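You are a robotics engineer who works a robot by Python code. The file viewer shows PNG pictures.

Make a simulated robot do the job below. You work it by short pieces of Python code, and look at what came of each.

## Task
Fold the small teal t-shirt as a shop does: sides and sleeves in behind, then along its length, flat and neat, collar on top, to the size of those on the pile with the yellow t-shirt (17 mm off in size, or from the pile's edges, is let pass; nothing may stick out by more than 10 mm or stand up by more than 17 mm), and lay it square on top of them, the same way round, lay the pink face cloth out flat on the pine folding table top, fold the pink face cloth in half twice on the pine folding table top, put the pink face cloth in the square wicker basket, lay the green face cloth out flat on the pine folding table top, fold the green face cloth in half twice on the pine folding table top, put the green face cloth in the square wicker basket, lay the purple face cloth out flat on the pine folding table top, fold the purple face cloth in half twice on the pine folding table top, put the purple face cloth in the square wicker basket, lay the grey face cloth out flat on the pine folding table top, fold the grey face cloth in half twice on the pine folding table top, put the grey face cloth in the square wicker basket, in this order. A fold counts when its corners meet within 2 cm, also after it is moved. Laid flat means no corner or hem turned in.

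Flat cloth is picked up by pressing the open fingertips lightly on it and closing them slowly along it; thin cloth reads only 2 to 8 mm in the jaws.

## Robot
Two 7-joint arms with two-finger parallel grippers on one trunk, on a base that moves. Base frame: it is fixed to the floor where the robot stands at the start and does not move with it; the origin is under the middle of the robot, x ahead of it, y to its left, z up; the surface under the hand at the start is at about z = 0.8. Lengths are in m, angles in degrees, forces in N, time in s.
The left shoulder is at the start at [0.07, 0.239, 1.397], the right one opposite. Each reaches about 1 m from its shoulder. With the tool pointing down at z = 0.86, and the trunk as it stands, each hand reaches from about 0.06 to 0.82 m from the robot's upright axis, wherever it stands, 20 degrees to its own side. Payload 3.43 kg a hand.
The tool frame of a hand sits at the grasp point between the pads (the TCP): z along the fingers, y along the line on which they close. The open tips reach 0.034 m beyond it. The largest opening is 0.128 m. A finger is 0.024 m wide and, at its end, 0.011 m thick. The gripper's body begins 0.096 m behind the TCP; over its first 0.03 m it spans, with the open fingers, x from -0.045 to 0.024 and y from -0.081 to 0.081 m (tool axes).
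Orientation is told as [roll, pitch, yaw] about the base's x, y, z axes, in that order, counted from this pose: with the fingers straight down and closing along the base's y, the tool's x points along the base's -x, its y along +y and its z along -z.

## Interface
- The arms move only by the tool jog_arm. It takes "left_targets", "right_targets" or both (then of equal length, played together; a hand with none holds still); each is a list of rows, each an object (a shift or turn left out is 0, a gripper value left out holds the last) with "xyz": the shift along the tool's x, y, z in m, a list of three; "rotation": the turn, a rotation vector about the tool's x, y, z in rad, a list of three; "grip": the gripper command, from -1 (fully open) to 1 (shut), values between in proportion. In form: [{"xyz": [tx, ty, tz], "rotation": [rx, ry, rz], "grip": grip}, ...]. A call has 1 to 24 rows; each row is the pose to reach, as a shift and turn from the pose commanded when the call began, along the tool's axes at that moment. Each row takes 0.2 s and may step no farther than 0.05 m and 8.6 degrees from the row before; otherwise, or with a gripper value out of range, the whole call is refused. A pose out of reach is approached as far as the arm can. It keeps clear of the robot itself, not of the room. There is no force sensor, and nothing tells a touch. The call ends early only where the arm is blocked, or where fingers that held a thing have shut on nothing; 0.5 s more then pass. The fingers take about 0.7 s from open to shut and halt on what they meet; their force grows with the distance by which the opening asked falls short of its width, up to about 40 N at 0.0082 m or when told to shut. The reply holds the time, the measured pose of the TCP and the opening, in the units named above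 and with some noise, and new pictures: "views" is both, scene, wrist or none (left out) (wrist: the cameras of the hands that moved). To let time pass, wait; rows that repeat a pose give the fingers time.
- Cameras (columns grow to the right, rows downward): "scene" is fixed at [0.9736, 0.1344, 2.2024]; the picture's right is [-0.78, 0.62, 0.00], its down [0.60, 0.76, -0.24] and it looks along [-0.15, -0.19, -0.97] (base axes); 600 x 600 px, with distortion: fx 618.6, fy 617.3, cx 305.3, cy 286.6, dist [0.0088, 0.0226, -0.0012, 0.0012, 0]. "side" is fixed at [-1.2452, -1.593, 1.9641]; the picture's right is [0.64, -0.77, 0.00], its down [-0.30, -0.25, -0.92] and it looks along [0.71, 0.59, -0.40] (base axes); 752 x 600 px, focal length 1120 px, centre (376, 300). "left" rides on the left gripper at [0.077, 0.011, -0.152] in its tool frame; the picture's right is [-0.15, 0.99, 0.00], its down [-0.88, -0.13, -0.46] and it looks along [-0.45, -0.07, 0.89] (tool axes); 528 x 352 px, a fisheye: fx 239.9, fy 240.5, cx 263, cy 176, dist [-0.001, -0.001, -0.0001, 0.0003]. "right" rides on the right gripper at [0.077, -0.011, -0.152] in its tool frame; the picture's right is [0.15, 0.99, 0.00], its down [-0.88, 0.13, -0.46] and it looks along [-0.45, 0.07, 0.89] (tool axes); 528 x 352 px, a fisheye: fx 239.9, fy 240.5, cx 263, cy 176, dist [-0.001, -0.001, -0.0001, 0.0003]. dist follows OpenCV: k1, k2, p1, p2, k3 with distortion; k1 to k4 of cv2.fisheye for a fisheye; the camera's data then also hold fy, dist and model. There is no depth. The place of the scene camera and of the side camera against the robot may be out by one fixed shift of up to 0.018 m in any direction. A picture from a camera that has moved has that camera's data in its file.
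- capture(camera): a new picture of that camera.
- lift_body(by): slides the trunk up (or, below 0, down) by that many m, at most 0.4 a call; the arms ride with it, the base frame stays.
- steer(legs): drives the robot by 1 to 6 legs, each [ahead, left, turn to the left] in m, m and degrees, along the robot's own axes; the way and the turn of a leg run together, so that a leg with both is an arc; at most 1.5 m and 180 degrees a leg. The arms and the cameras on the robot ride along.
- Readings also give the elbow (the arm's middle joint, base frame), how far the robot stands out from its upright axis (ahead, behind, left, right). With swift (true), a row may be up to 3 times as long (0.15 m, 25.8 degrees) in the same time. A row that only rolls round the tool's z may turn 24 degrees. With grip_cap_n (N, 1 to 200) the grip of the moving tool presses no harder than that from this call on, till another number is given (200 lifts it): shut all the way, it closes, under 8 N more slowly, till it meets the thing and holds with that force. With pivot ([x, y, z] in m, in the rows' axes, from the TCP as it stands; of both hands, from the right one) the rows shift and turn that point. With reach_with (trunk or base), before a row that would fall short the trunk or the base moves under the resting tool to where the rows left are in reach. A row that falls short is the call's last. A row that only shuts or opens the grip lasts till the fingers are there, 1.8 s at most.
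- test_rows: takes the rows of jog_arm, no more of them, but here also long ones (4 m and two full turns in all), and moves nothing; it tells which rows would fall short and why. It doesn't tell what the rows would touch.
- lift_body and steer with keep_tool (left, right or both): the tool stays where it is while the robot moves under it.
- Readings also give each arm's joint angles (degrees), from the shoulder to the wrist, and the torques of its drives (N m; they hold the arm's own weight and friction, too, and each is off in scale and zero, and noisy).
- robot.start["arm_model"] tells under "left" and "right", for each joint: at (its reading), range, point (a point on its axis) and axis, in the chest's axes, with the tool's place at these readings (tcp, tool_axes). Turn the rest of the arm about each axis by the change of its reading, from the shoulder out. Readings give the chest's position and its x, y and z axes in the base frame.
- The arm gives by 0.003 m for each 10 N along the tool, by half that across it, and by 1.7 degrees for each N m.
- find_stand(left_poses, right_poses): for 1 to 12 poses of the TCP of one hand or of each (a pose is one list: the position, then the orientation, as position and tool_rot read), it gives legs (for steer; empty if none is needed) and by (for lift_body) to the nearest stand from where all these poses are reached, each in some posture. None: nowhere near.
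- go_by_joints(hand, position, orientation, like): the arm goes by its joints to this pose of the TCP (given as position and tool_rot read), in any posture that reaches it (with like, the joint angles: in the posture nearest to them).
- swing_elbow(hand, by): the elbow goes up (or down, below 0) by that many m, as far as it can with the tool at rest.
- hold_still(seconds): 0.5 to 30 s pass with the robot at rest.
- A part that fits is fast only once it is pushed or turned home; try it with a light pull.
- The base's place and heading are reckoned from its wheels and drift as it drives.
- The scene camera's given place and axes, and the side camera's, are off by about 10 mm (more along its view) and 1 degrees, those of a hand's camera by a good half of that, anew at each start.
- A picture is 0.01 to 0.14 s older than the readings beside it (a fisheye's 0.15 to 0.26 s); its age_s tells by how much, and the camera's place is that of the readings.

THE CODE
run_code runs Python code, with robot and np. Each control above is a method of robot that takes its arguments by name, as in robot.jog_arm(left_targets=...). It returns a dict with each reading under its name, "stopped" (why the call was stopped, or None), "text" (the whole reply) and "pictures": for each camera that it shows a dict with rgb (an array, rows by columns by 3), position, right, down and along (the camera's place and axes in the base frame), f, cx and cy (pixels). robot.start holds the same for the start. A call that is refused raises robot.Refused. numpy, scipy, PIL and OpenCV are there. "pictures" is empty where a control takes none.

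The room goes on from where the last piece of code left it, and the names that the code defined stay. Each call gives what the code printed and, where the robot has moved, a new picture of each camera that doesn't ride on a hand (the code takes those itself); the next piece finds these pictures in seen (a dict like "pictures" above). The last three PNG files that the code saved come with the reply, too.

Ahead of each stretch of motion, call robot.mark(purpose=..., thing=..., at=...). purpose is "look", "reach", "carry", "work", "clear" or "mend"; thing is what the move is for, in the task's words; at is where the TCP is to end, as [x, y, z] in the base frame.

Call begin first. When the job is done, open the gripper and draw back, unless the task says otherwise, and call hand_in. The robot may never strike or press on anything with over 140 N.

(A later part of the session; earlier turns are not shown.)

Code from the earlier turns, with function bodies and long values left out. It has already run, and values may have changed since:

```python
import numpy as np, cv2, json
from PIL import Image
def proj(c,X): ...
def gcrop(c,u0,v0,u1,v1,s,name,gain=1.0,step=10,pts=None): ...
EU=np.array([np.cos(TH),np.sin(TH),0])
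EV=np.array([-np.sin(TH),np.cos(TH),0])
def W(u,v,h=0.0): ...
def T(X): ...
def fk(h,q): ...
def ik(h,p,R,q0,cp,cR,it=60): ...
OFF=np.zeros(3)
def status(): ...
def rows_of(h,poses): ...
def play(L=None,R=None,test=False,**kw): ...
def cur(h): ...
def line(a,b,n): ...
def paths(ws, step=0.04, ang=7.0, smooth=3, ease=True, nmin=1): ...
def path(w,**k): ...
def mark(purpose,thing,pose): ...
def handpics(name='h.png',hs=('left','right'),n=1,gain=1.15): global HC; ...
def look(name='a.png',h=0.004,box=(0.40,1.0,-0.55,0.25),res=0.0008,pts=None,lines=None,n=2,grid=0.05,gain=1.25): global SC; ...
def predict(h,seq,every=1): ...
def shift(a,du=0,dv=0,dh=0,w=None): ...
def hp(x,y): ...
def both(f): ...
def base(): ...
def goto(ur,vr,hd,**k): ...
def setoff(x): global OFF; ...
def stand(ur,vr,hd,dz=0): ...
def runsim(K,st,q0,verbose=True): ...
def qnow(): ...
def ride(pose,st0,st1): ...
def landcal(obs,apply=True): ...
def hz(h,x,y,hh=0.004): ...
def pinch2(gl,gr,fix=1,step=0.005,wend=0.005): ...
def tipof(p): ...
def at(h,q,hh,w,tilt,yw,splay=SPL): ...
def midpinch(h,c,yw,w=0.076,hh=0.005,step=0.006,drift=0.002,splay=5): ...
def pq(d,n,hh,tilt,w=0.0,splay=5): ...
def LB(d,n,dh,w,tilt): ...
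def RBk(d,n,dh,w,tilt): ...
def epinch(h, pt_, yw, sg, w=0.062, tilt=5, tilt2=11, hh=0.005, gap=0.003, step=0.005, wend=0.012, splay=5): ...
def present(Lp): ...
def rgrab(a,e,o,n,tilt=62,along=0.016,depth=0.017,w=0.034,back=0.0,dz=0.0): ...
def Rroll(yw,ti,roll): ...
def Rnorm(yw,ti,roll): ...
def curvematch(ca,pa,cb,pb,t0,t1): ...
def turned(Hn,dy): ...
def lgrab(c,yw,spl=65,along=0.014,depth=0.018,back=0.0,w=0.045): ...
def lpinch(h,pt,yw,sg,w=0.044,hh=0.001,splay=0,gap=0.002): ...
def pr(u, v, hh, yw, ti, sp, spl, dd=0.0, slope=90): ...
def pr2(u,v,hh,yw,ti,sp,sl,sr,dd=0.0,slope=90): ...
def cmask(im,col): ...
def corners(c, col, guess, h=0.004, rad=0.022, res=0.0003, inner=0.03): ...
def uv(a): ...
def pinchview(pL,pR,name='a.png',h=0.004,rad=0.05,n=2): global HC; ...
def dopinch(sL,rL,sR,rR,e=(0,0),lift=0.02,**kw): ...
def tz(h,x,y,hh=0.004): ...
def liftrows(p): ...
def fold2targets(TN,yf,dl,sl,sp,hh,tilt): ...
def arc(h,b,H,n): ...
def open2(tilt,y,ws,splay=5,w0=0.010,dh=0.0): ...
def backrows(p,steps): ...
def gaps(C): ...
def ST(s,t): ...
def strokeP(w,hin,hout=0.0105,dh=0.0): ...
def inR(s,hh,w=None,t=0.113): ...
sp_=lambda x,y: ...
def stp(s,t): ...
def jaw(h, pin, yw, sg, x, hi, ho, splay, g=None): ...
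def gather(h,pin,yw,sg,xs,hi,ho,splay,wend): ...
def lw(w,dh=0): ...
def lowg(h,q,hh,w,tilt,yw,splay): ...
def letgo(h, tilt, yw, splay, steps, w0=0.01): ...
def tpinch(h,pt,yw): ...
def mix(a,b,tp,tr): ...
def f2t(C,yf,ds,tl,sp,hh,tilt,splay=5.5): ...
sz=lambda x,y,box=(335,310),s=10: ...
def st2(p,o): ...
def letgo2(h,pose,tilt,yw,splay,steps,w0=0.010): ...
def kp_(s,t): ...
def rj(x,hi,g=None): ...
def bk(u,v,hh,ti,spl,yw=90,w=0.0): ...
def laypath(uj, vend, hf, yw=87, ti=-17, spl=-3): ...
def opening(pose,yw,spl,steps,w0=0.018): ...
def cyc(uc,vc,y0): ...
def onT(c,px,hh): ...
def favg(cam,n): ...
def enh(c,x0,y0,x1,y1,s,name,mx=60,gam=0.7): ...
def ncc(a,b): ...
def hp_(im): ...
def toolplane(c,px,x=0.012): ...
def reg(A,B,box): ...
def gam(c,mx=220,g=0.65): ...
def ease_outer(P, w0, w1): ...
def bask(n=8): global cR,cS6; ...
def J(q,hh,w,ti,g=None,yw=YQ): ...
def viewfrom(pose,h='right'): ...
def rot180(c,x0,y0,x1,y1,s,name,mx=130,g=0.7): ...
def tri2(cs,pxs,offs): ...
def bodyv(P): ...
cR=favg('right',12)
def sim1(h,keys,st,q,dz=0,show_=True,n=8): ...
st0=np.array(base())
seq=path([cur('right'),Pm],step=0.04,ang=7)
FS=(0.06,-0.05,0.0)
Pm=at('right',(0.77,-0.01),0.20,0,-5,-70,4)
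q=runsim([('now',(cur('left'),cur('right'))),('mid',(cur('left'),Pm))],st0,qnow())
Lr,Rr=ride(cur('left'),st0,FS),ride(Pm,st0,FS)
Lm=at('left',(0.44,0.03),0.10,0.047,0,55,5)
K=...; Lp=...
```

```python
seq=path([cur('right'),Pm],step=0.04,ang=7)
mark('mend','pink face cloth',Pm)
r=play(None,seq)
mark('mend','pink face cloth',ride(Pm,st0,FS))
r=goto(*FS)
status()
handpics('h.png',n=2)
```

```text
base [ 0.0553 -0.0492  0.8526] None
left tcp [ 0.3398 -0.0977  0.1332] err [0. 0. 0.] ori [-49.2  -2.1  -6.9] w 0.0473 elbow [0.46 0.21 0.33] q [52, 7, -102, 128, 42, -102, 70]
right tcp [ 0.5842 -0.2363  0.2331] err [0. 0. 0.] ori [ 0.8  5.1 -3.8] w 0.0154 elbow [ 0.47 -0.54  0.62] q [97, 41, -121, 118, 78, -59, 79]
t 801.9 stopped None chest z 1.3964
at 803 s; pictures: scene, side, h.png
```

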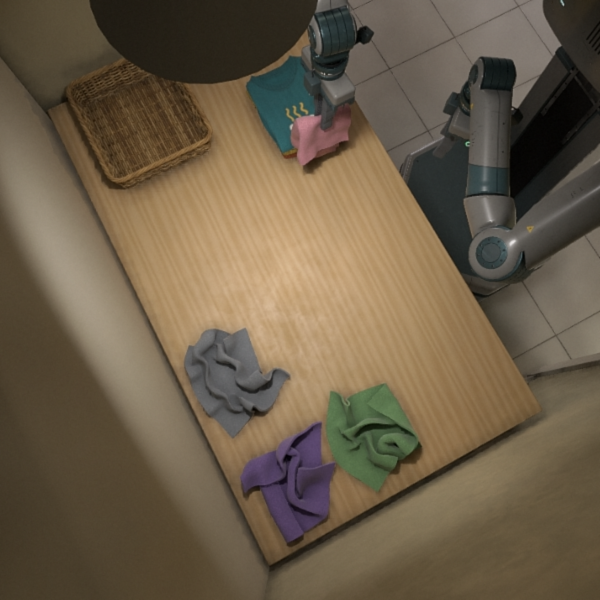

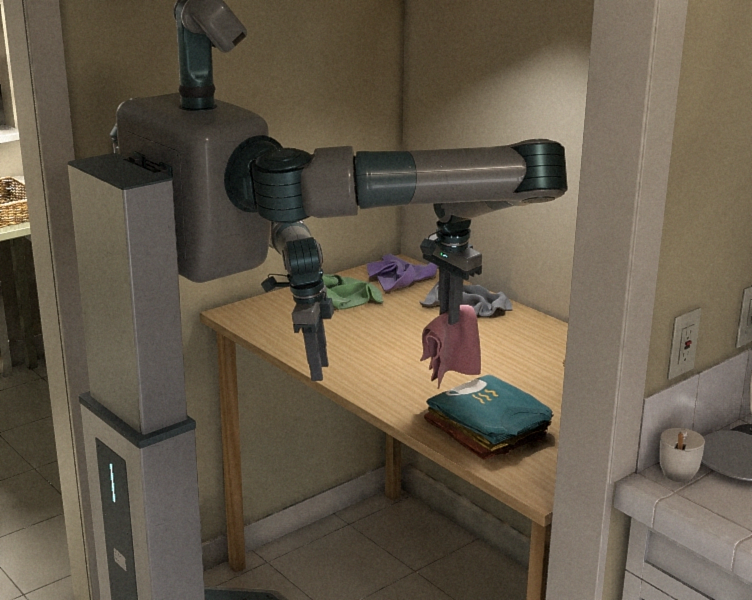

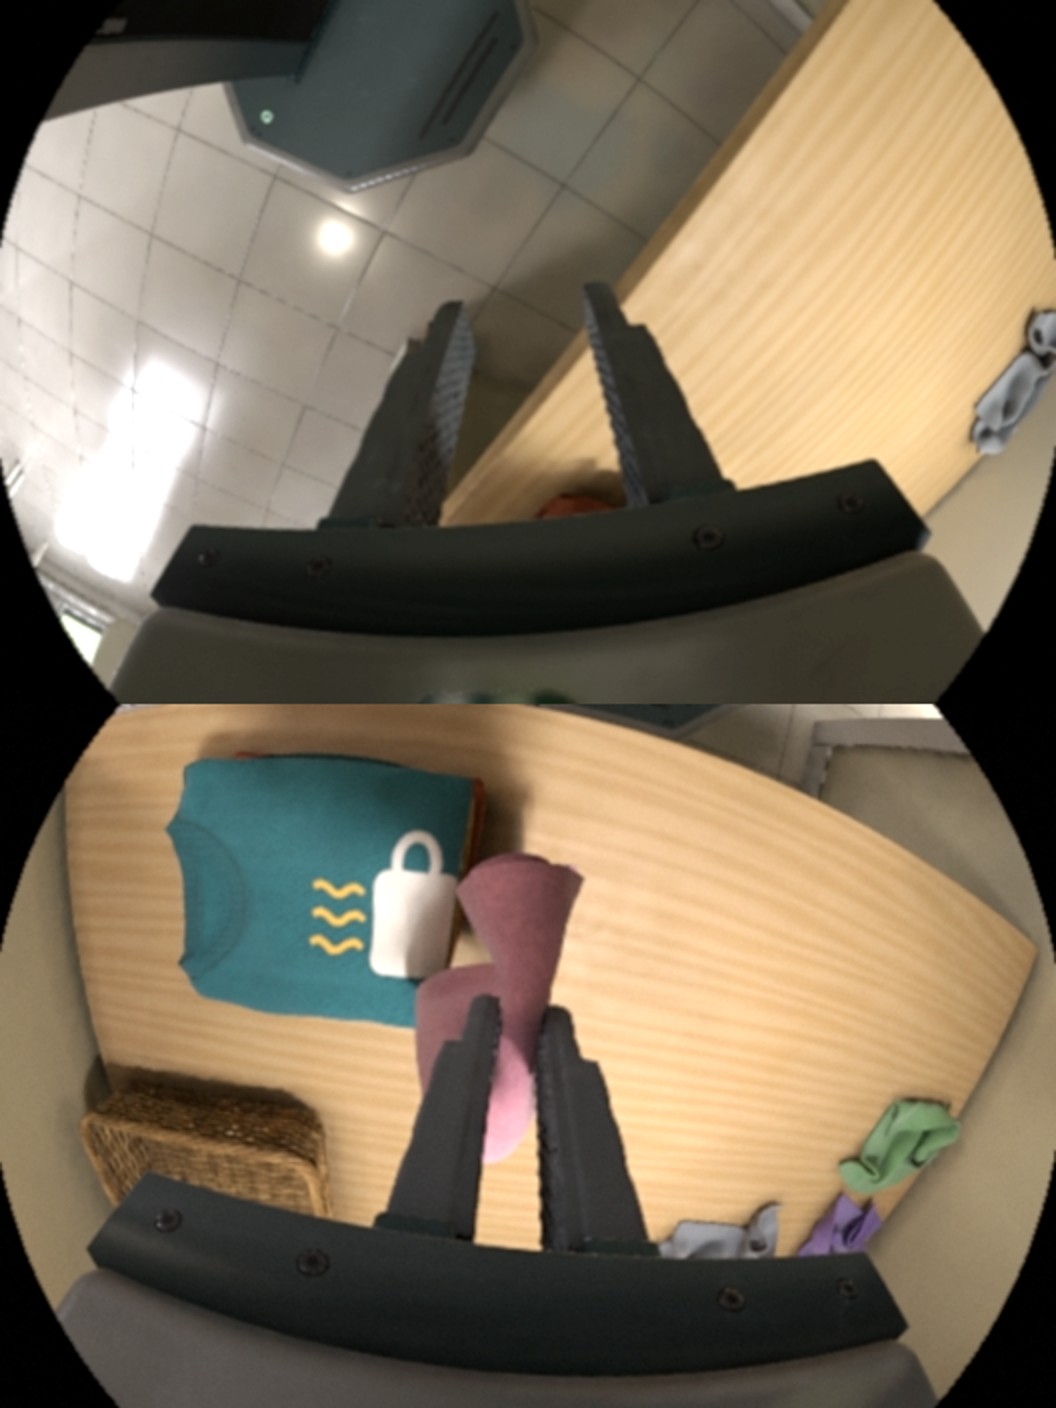

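```python
print(OFF, hz('right',417,857-704,0.0636),hz('right',841,1165-704,0.003),hz('right',1036,943-704,0.0013))
print([hz('left',x,y,0.0013).round(4) for x,y in [(838,20),(700,215),(560,380),(470,492)]])
s_=landcal([('right',hp(417,857-704),(0.5426,-0.3003,0.0636)),('right',hp(841,1165-704),(0.831,0.266,0.003))],apply=False)
cD=favg('side',10);gcrop(gam(cD,200,0.8),405,290,505,410,9,'d.png',1.0,5)
```

```text
[-0.00633255 -0.00755826  0.01042713] [ 0.54592506 -0.29546851  0.0636    ] [0.83751798 0.28456907 0.003     ] [0.43039597 0.51912125 0.0013    ]
[array([0.4318, 0.1436, 0.0013]), array([ 0.4334, -0.0248,  0.0013]), array([ 0.4264, -0.1721,  0.0013]), array([ 0.4269, -0.3073,  0.0013])]
OFF [0.0009 0.0048] 0.45 res mm [ 2.1  7.  -2.1 -7. ]
at 803 s; pictures: d.png
```

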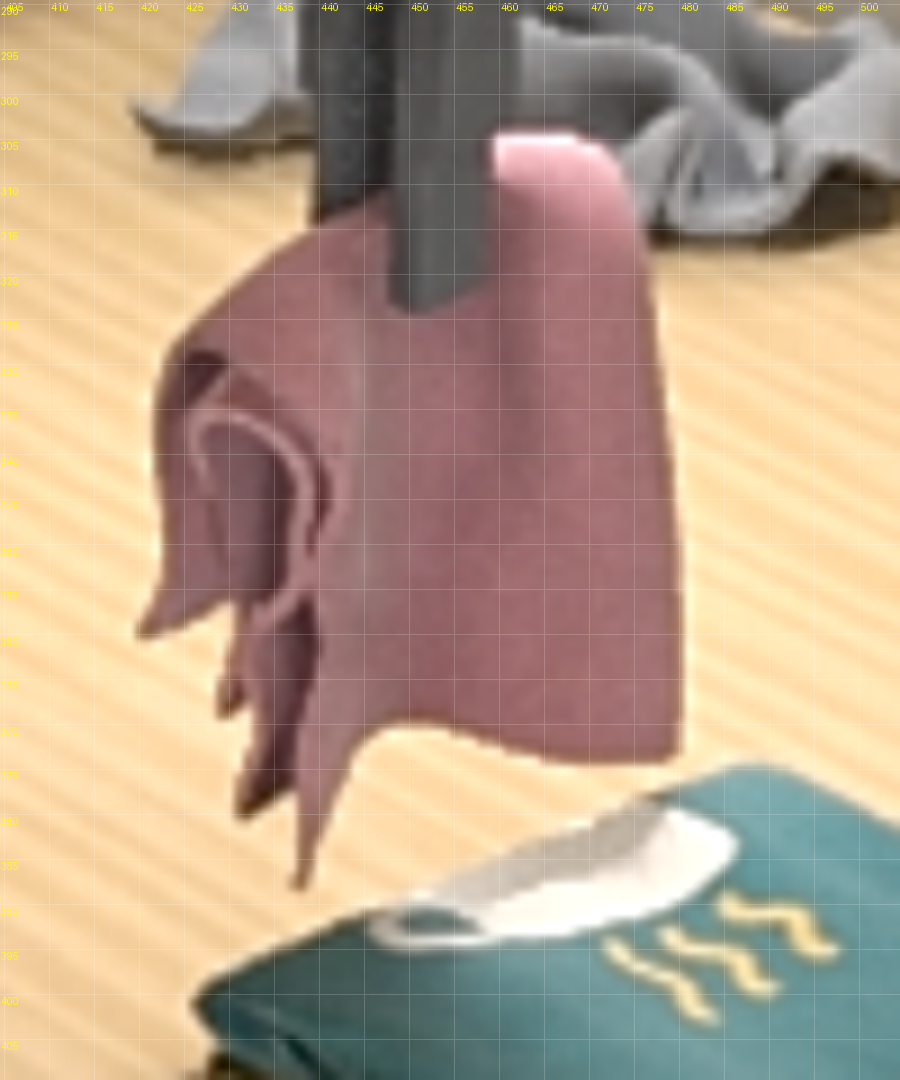

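```python
d=EU*0.0033+EV*0.0048
setoff(OFF+np.array([d[0],d[1],0]));handpics('h.png',hs=('right',),n=1);print(hz('right',417,857-704,0.0636),base())
Lm=at('left',(0.45,0.05),0.11,0.047,0,55,5);Lp=at('left',(0.66,0.21),0.10,0.047,5,50,0)
UJ=0.545
Rk=[at('right',(0.57,-0.12),0.205,0,0,-90,3),at('right',(UJ,0.065),0.185,0,-3,-90,3)]
Ls,Rs=paths([[cur('left'),Lm,Lp],[cur('right')]+Rk],step=0.04)
lay=[at('right',(UJ,v),hh,0,ti,-90,3) for v,hh,ti in [(0.058,0.150,-6),(0.035,0.122,-10),(-0.010,0.090,-16),(-0.058,0.042,-22),(-0.074,0.016,-25)]]
Rs2=path([Rs[-1]]+lay,step=0.022)
rel=letgo2('right',Rs2[-1],-25,-90,3,[(0,0,0.024,-24),(0.006,0.0,0.036,-20),(0.016,0.002,0.048,-14),(0.020,0.012,0.052,-10),(0.020,0.04,0.052,-5),(0.012,0.075,0.052,0)],w0=0.015)
predict('left',Ls);predict('right',Rs+Rs2+rel)
mark('mend','pink face cloth',Rs2[-1])
r=play(Ls+[Ls[-1]]*len(Rs2),Rs+Rs2)
mark('mend','pink face cloth',rel[-1])
r=play(None,rel)
status()
cR=favg('right',6);Image.fromarray(gam(cR,255,0.8)['rgb']).resize((1056,704),Image.BICUBIC).save('r.png')
look('a.png',h=0.012,box=(0.42,0.68,-0.16,0.14),res=0.0003,n=6,grid=0.02)
cD=favg('side',10);gcrop(gam(cD,220,0.8),320,320,440,410,10,'d.png',1.0,5)
```

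```text
[ 0.54257519 -0.30023384  0.0636    ] (np.float64(0.05192779811236784), np.float64(-0.054014331786260854), np.float64(0.8525696416601711))
left elbow v range 0.23 0.45 h min 0.33 end [0.44 0.44 0.47] q [68, 40, -92, 94, 66, -76, 17] res 0.0
right elbow v range -0.54 -0.26 h min 0.46 end [ 0.54 -0.4   0.54] q [85, 19, -124, 109, 68, -59, 99] res 0.0001
Traceback (most recent call last):
  File "code371", line 14, in <module>
    r=play(None,rel)
  File "code9", line 41, in play
    r=robot.jog_arm(**{h+'_targets':rows_of(h,s[i:j]) for h,s in seq.items()},views='none',**kw);upd(r)
Refused: row 6 steps farther than a row can; nothing moved
at 810 s; pictures: scene, side, h.png
```

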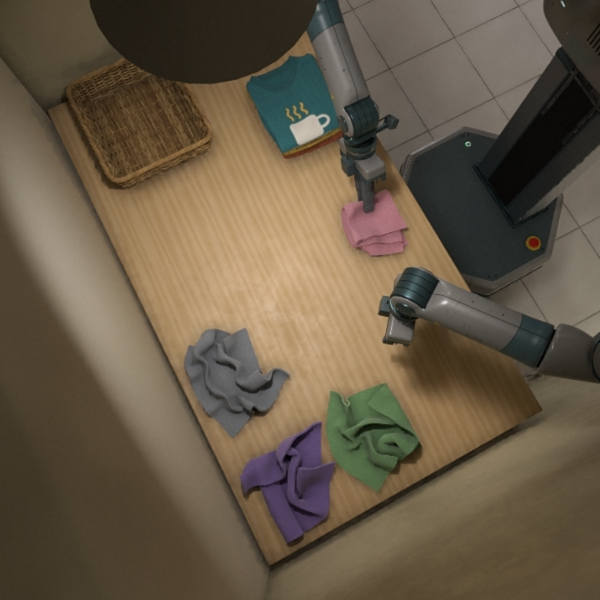

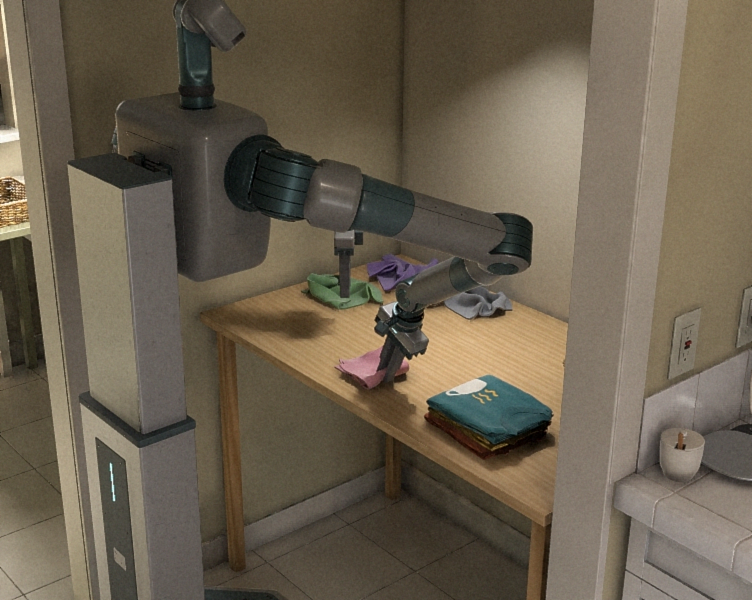

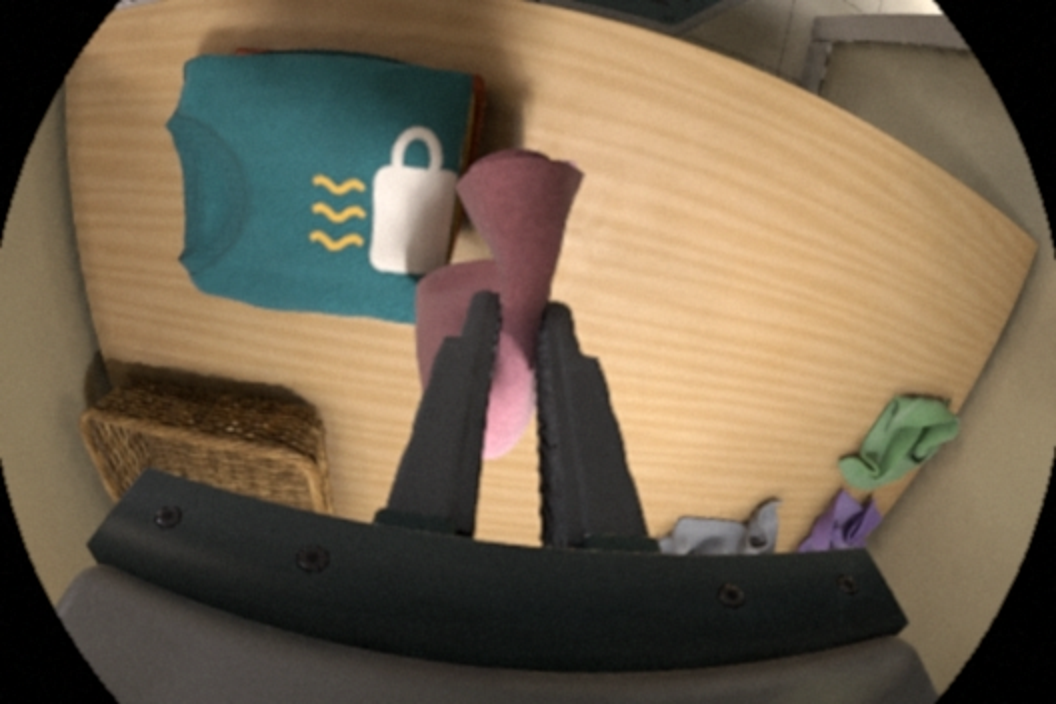

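```python
rel=letgo2('right',cur('right'),-25,-90,3,[(0,0,0.024,-24),(0.006,0.0,0.036,-20),(0.016,0.002,0.048,-14),(0.020,0.012,0.052,-10),(0.018,0.04,0.052,-5),(0.008,0.07,0.052,-1)],w0=0.015)
mark('mend','pink face cloth',rel[-1])
r=play(None,rel)
status()
cR=favg('right',6);Image.fromarray(gam(cR,255,0.8)['rgb']).resize((1056,704),Image.BICUBIC).save('r.png')
look('a.png',h=0.012,box=(0.42,0.68,-0.16,0.14),res=0.0003,n=6,grid=0.02)
cD=favg('side',10);gcrop(gam(cD,220,0.8),320,320,440,410,10,'d.png',1.0,5)
```

```text
left tcp [0.6577 0.2096 0.1344] err [-0.4  1.8  0.5] ori [-40.3   3.7  -3.2] w 0.0473 elbow [0.44 0.45 0.46] q [68, 41, -92, 96, 66, -77, 18]
right tcp [ 0.5425 -0.0644  0.1173] err [-0.7 -1.1  0.1] ori [-0.1  0.9 -3.3] w 0.0516 elbow [ 0.54 -0.36  0.53] q [83, 13, -122, 106, 68, -60, 102]
t 812.4 stopped None chest z 1.3956
at 812 s; pictures: scene, side, r.png, a.png, d.png
```

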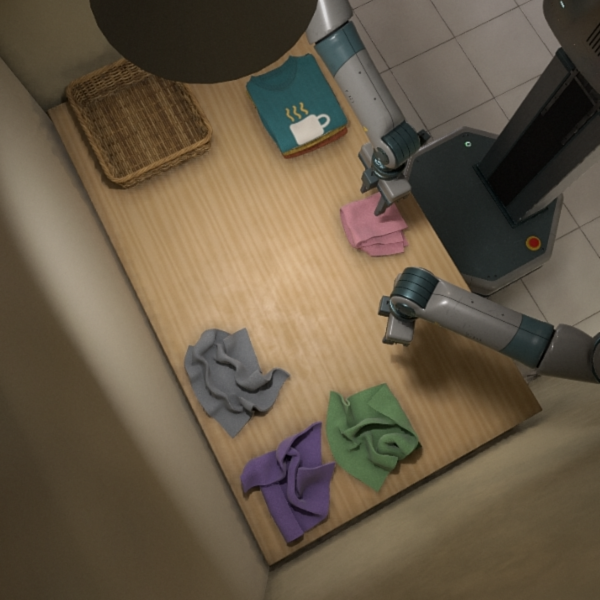

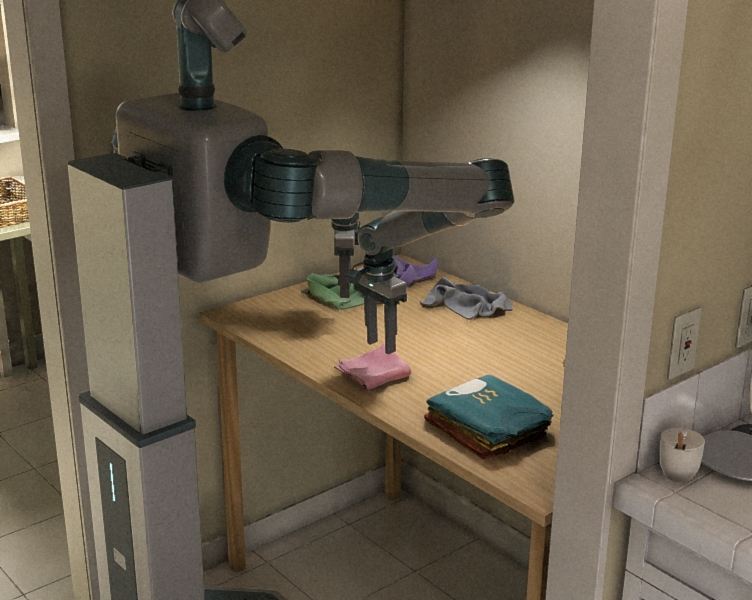

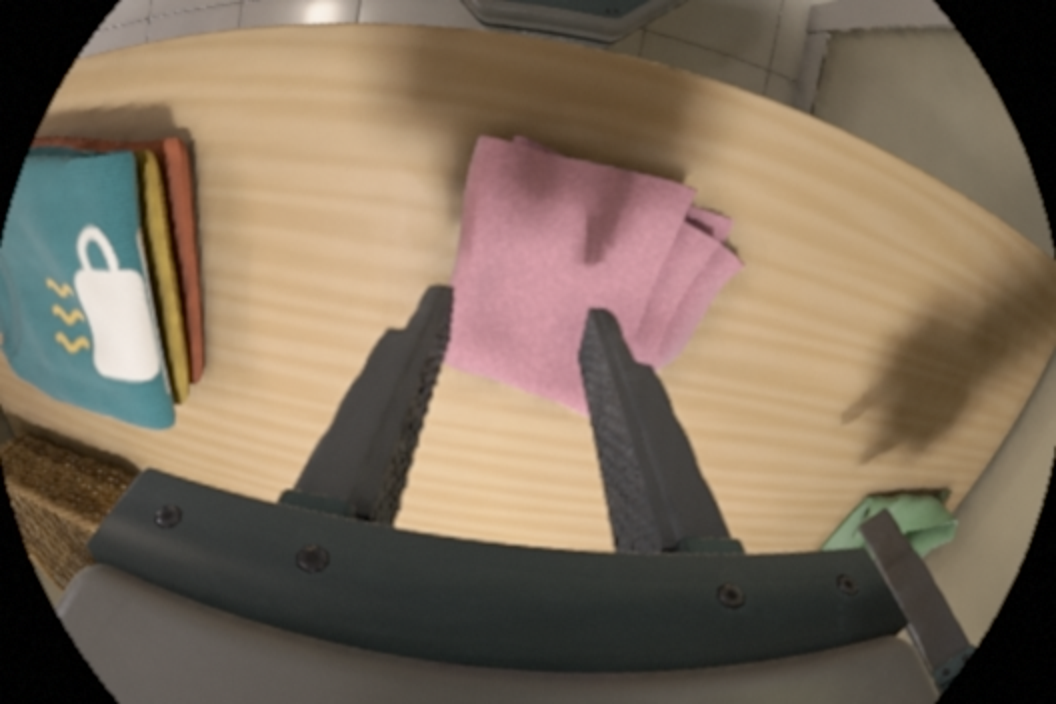

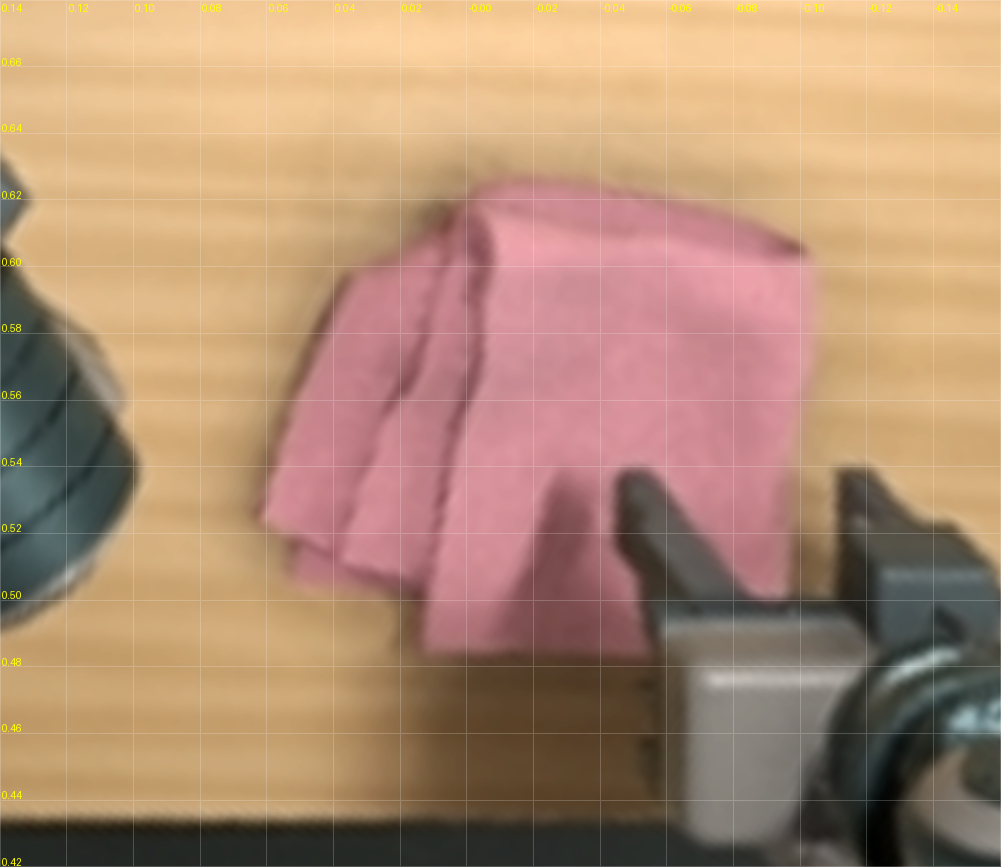

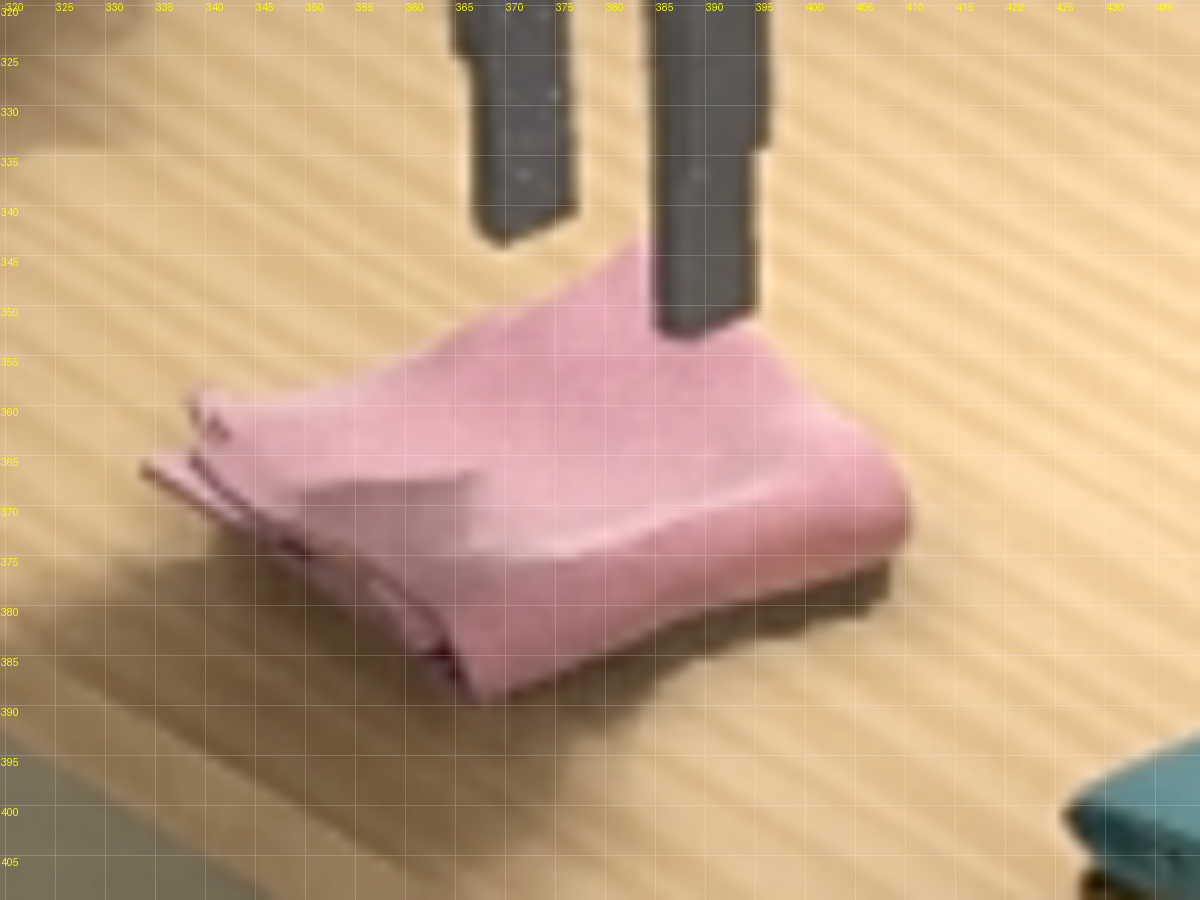

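```python
cR=favg('right',12);cS6=favg('scene',12);cL=favg('left',8)
gcrop(gam(cR,230,0.8),310,75,390,165,11,'e.png',1.0,5)
gcrop(gam(cS6,230,0.8),360,220,420,265,18,'s.png',1.0,5)
x,y=proj(cL,W(0.51,0.04,0.02))[0];print(x,y)
Image.fromarray(gam(cL,255,0.8)['rgb']).resize((1056,704),Image.BICUBIC).save('l.png')
```

```text
90.66573198890873 164.00794745396848
at 812 s; pictures: e.png, s.png, l.png
```

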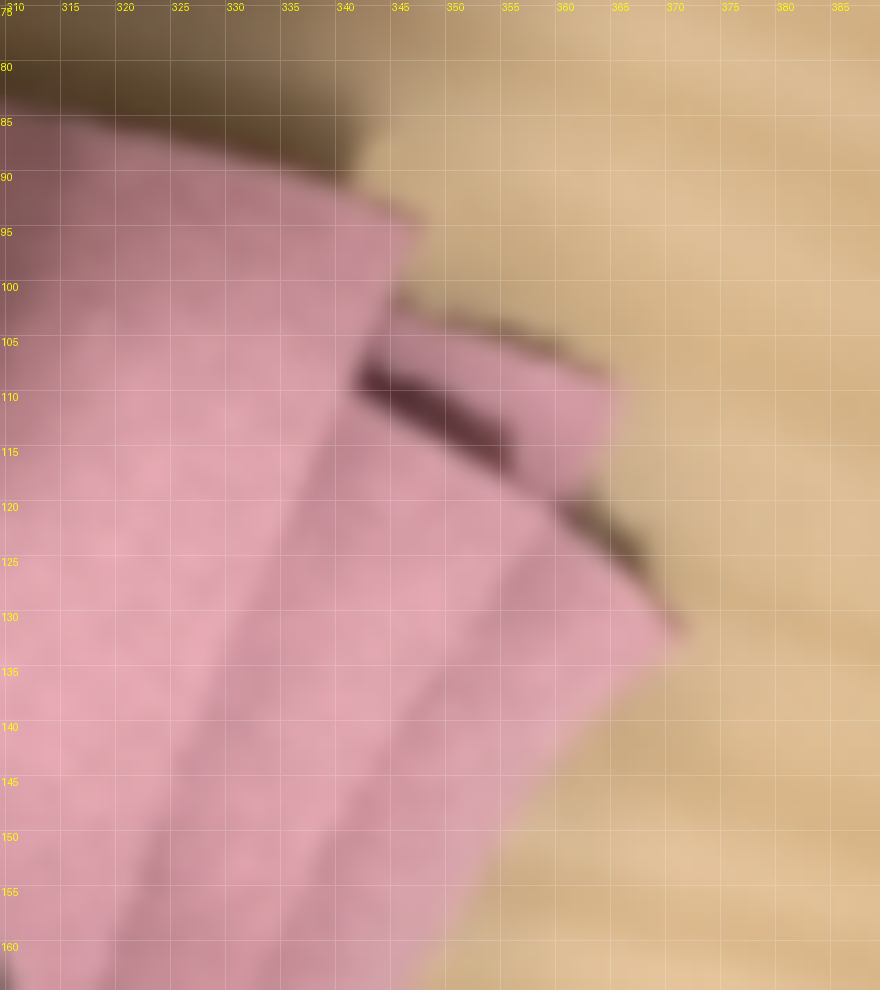

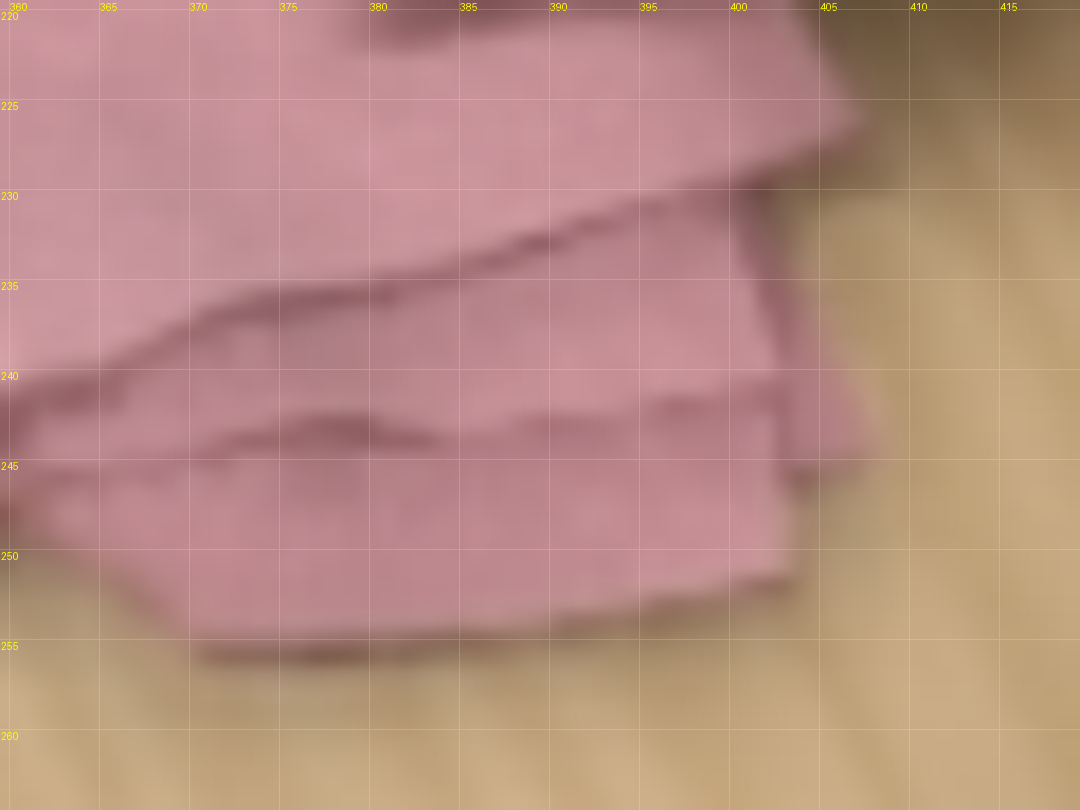

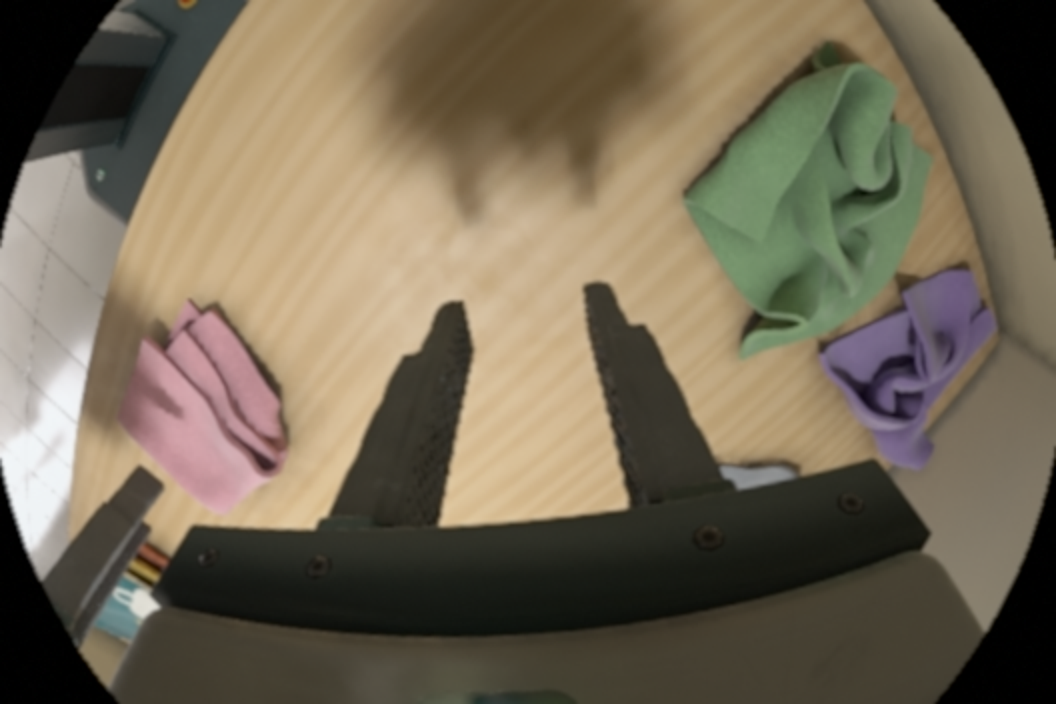

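```python
gcrop(gam(cL,230,0.8),55,140,150,260,9,'l.png',1.0,5)
obs={'k4':[(348,94.5),(407.5,226.5),(71,169),(338,365)],'k3':[(359.5,121),(402.5,240.5),(91.5,165),(340,361)],'k2':[(372,131.5),(403.3,251.3),(104,153.5),(338,359)],'k1':[(366.3,109.3),(408,244.5),(95,149.5),(333,366)]}
for k,o in obs.items():
    print(k,tri2([cR,cL],[o[0],o[2]],[(0,0)]*2),tri2([cR,cS6,cD],[o[0],o[1],o[3]],[(0,0)]*3))
```

```text
k4 (array([0.486 , 0.0156, 0.0269]), [0.0001, 0.0001]) (array([0.4872, 0.0167, 0.0247]), [0.0008, 0.0017, 0.0013])
k3 (array([0.5118, 0.0394, 0.0199]), [0.0, 0.0]) (array([0.5126, 0.0403, 0.0182]), [0.0004, 0.0022, 0.002])
k2 (array([0.5209, 0.0626, 0.0131]), [0.0011, 0.0011]) (array([0.5229, 0.0627, 0.0119]), [0.0007, 0.0016, 0.001])
k1 (array([0.5009, 0.0517, 0.0029]), [0.0007, 0.0007]) (array([0.5011, 0.0521, 0.0037]), [0.0011, 0.0026, 0.0023])
at 812 s; pictures: l.png
```

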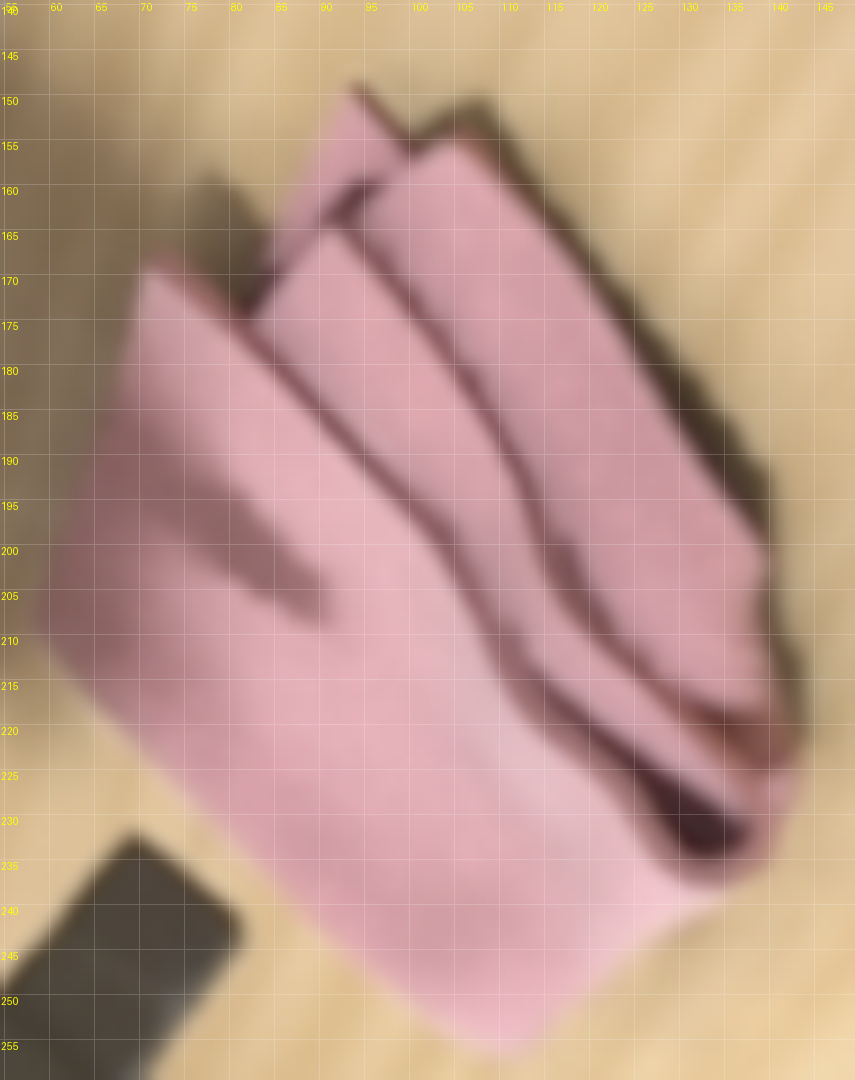

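```python
K4=np.array([0.4865,0.016]);Y4=140;pin4=K4-uv(Y4)*0.030
xs=np.array([0.037,0.032,0.027,0.022,0.017,0.012])
s4,rows4=gather('right',pin4,Y4,1,xs,0.018,0.018-xs*np.sin(np.radians([4,4,5,6,7,8])),0,0.005)
hov=shift(s4,dh=0.028)
P0=cur('right');mid=[]
for f in np.linspace(0,1,8)[1:-1]:
    q=tipof(P0)*(1-f)+tipof(hov)*f+np.array([0,0,0.012*np.sin(np.pi*f)])
    mid.append(at('right',q[:2],q[2],0.045,0,-90+230*f,3*(1-f)))
seq=path([P0]+mid+[hov],step=0.04,ang=8.2,smooth=1);print(len(seq))
predict('right',seq+[s4]+rows4)
r=play(None,seq+[s4],test=True)
```

```text
30
right elbow v range -0.35 -0.16 h min 0.53 end [ 0.53 -0.16  0.57] q [89, -15, -146, 96, 76, -42, -110] res 0.0002
test 31 rows: right hand would fall short: row 19, 20, 21, 22, 23, 24 (row 19: joint 6, 7 at its end (1 is at the shoulder); short by 0.001 m and 57.0 degrees; another posture of the arm reaches the last pose; with reach_with the robot looks for a place from which the rows are in reach)
at 812 s; pictures: scene, side
```

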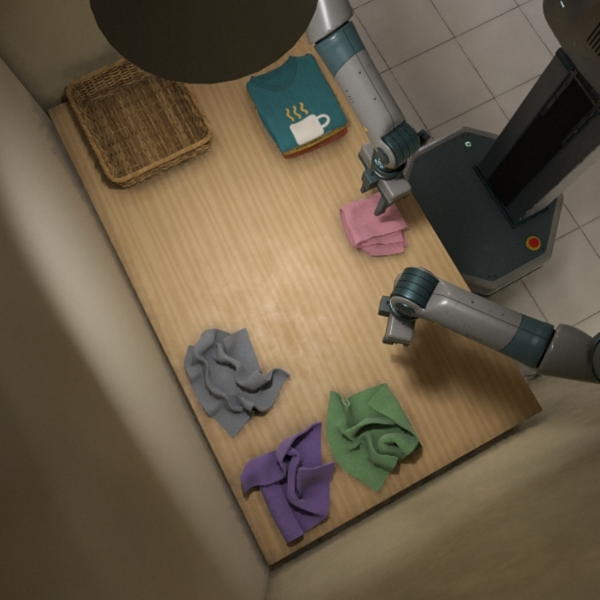

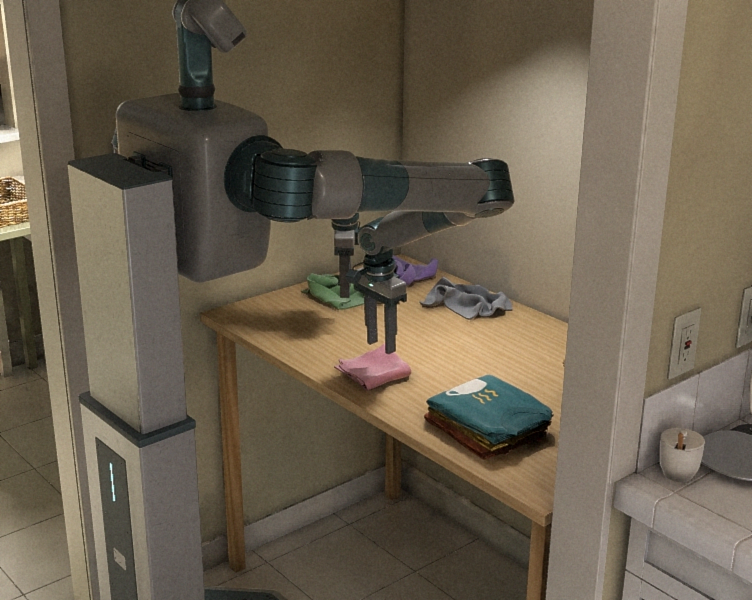

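```python
def unwrap(rows):
    prev=np.zeros(3)
    for r_ in rows:
        v=np.array(r_['rotation']);a=np.linalg.norm(v)
        if a>1e-6:
            alt=v/a*(a-2*np.pi)
            if np.linalg.norm(alt-prev)<np.linalg.norm(v-prev): v=alt
        r_['rotation']=v.tolist();prev=v
    return rows
t=robot.test_rows(right_targets=unwrap(rows_of('right',(seq+[s4])[::2])));print(t['text'])
if 'every row' in t['text']:
    mark('mend','pink face cloth',s4)
    r=play(None,seq);status()
    cR=favg('right',8)
    pts=[proj(cR,s4[0]+s4[1]@np.array([x,y,0.034]))[0] for x in(-0.012,0.012) for y in(-0.0185,0.0185)]
    gcrop(gam(cR,230,0.8),190,70,340,220,6,'e.png',1.0,10,pts=pts)
```

```text
every row is in reach
left tcp [0.6577 0.2097 0.1342] err [-0.4  1.9  0.3] ori [-40.3   3.7  -3.2] w 0.0473 elbow [0.44 0.45 0.46] q [68, 41, -92, 96, 66, -77, 18]
right tcp [0.4928 0.0084 0.0784] err [-0.7 -1.7 -0.2] ori [-130.2   -2.6   -3.1] w 0.0368 elbow [ 0.55 -0.24  0.52] q [82, -2, -128, 100, 70, -58, -117]
t 820.0 stopped None chest z 1.3954
at 820 s; pictures: scene, side, e.png
```

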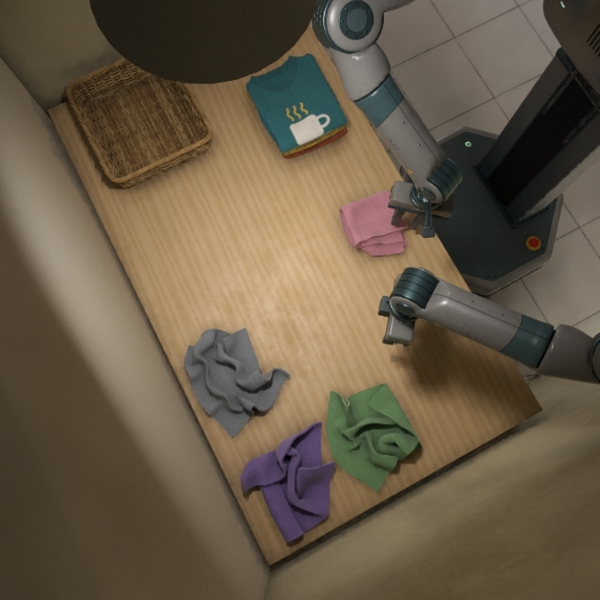

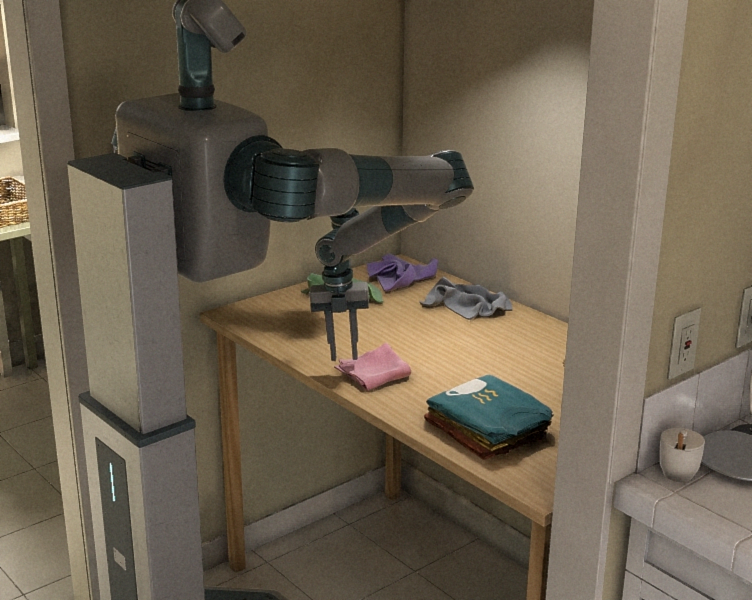

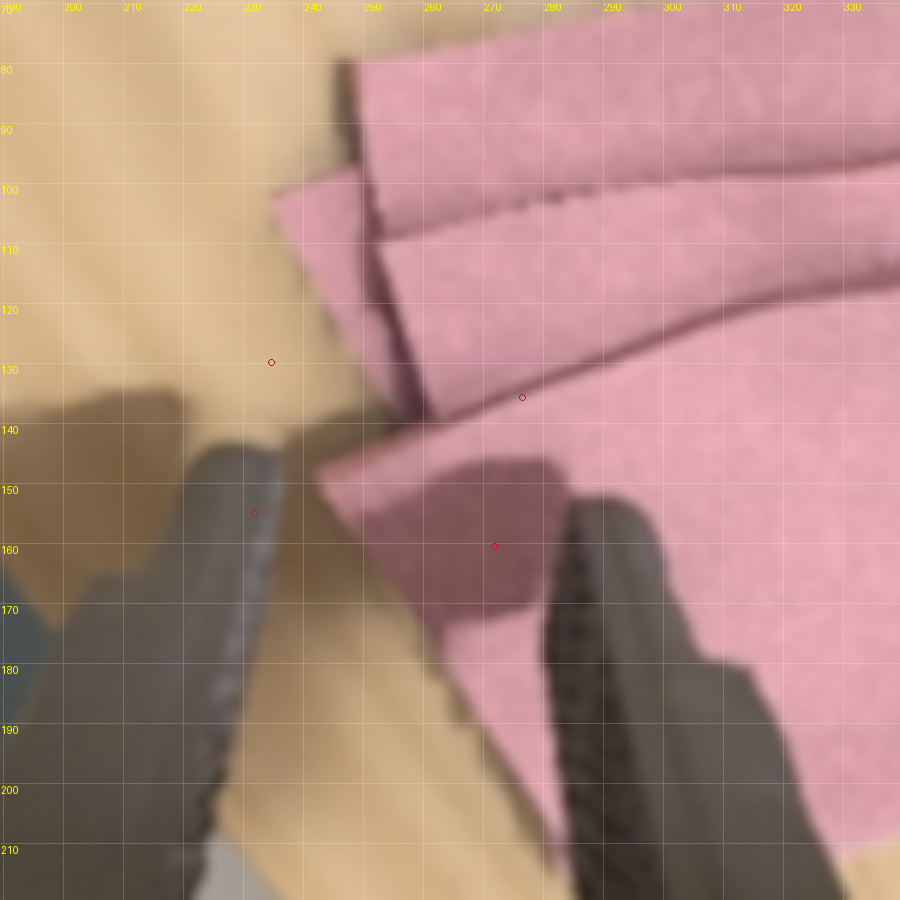

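```python
pin4b=pin4-uv(50)*0.004
s4,rows4=gather('right',pin4b,Y4,1,xs,0.018,0.018-xs*np.sin(np.radians([4,4,5,6,7,8])),0,0.005)
mark('mend','pink face cloth',rows4[-1])
r=dopinch(None,None,s4,rows4,e=(0.002,-0.010),lift=0.03,grip_cap_n=20)
status()
cR=favg('right',6);gcrop(gam(cR,230,0.8),190,50,340,220,6,'e.png',1.0,10)
cD=favg('side',8);gcrop(gam(cD,220,0.8),320,320,440,410,10,'d.png',1.0,5)
```

```text
w 0.0473 0.0029 None
left tcp [0.6577 0.2103 0.1341] err [-0.4  2.6  0.2] ori [-40.2   3.7  -3.2] w 0.0473 elbow [0.44 0.45 0.47] q [67, 41, -92, 96, 66, -77, 18]
right tcp [ 0.5025 -0.0128  0.0812] err [-0.9 -1.1 -0.1] ori [-129.6   -5.3   -6.1] w 0.0029 elbow [ 0.54 -0.26  0.51] q [81, 0, -127, 102, 66, -64, -117]
t 823.4 stopped None chest z 1.3966
at 823 s; pictures: scene, side, e.png, d.png
```

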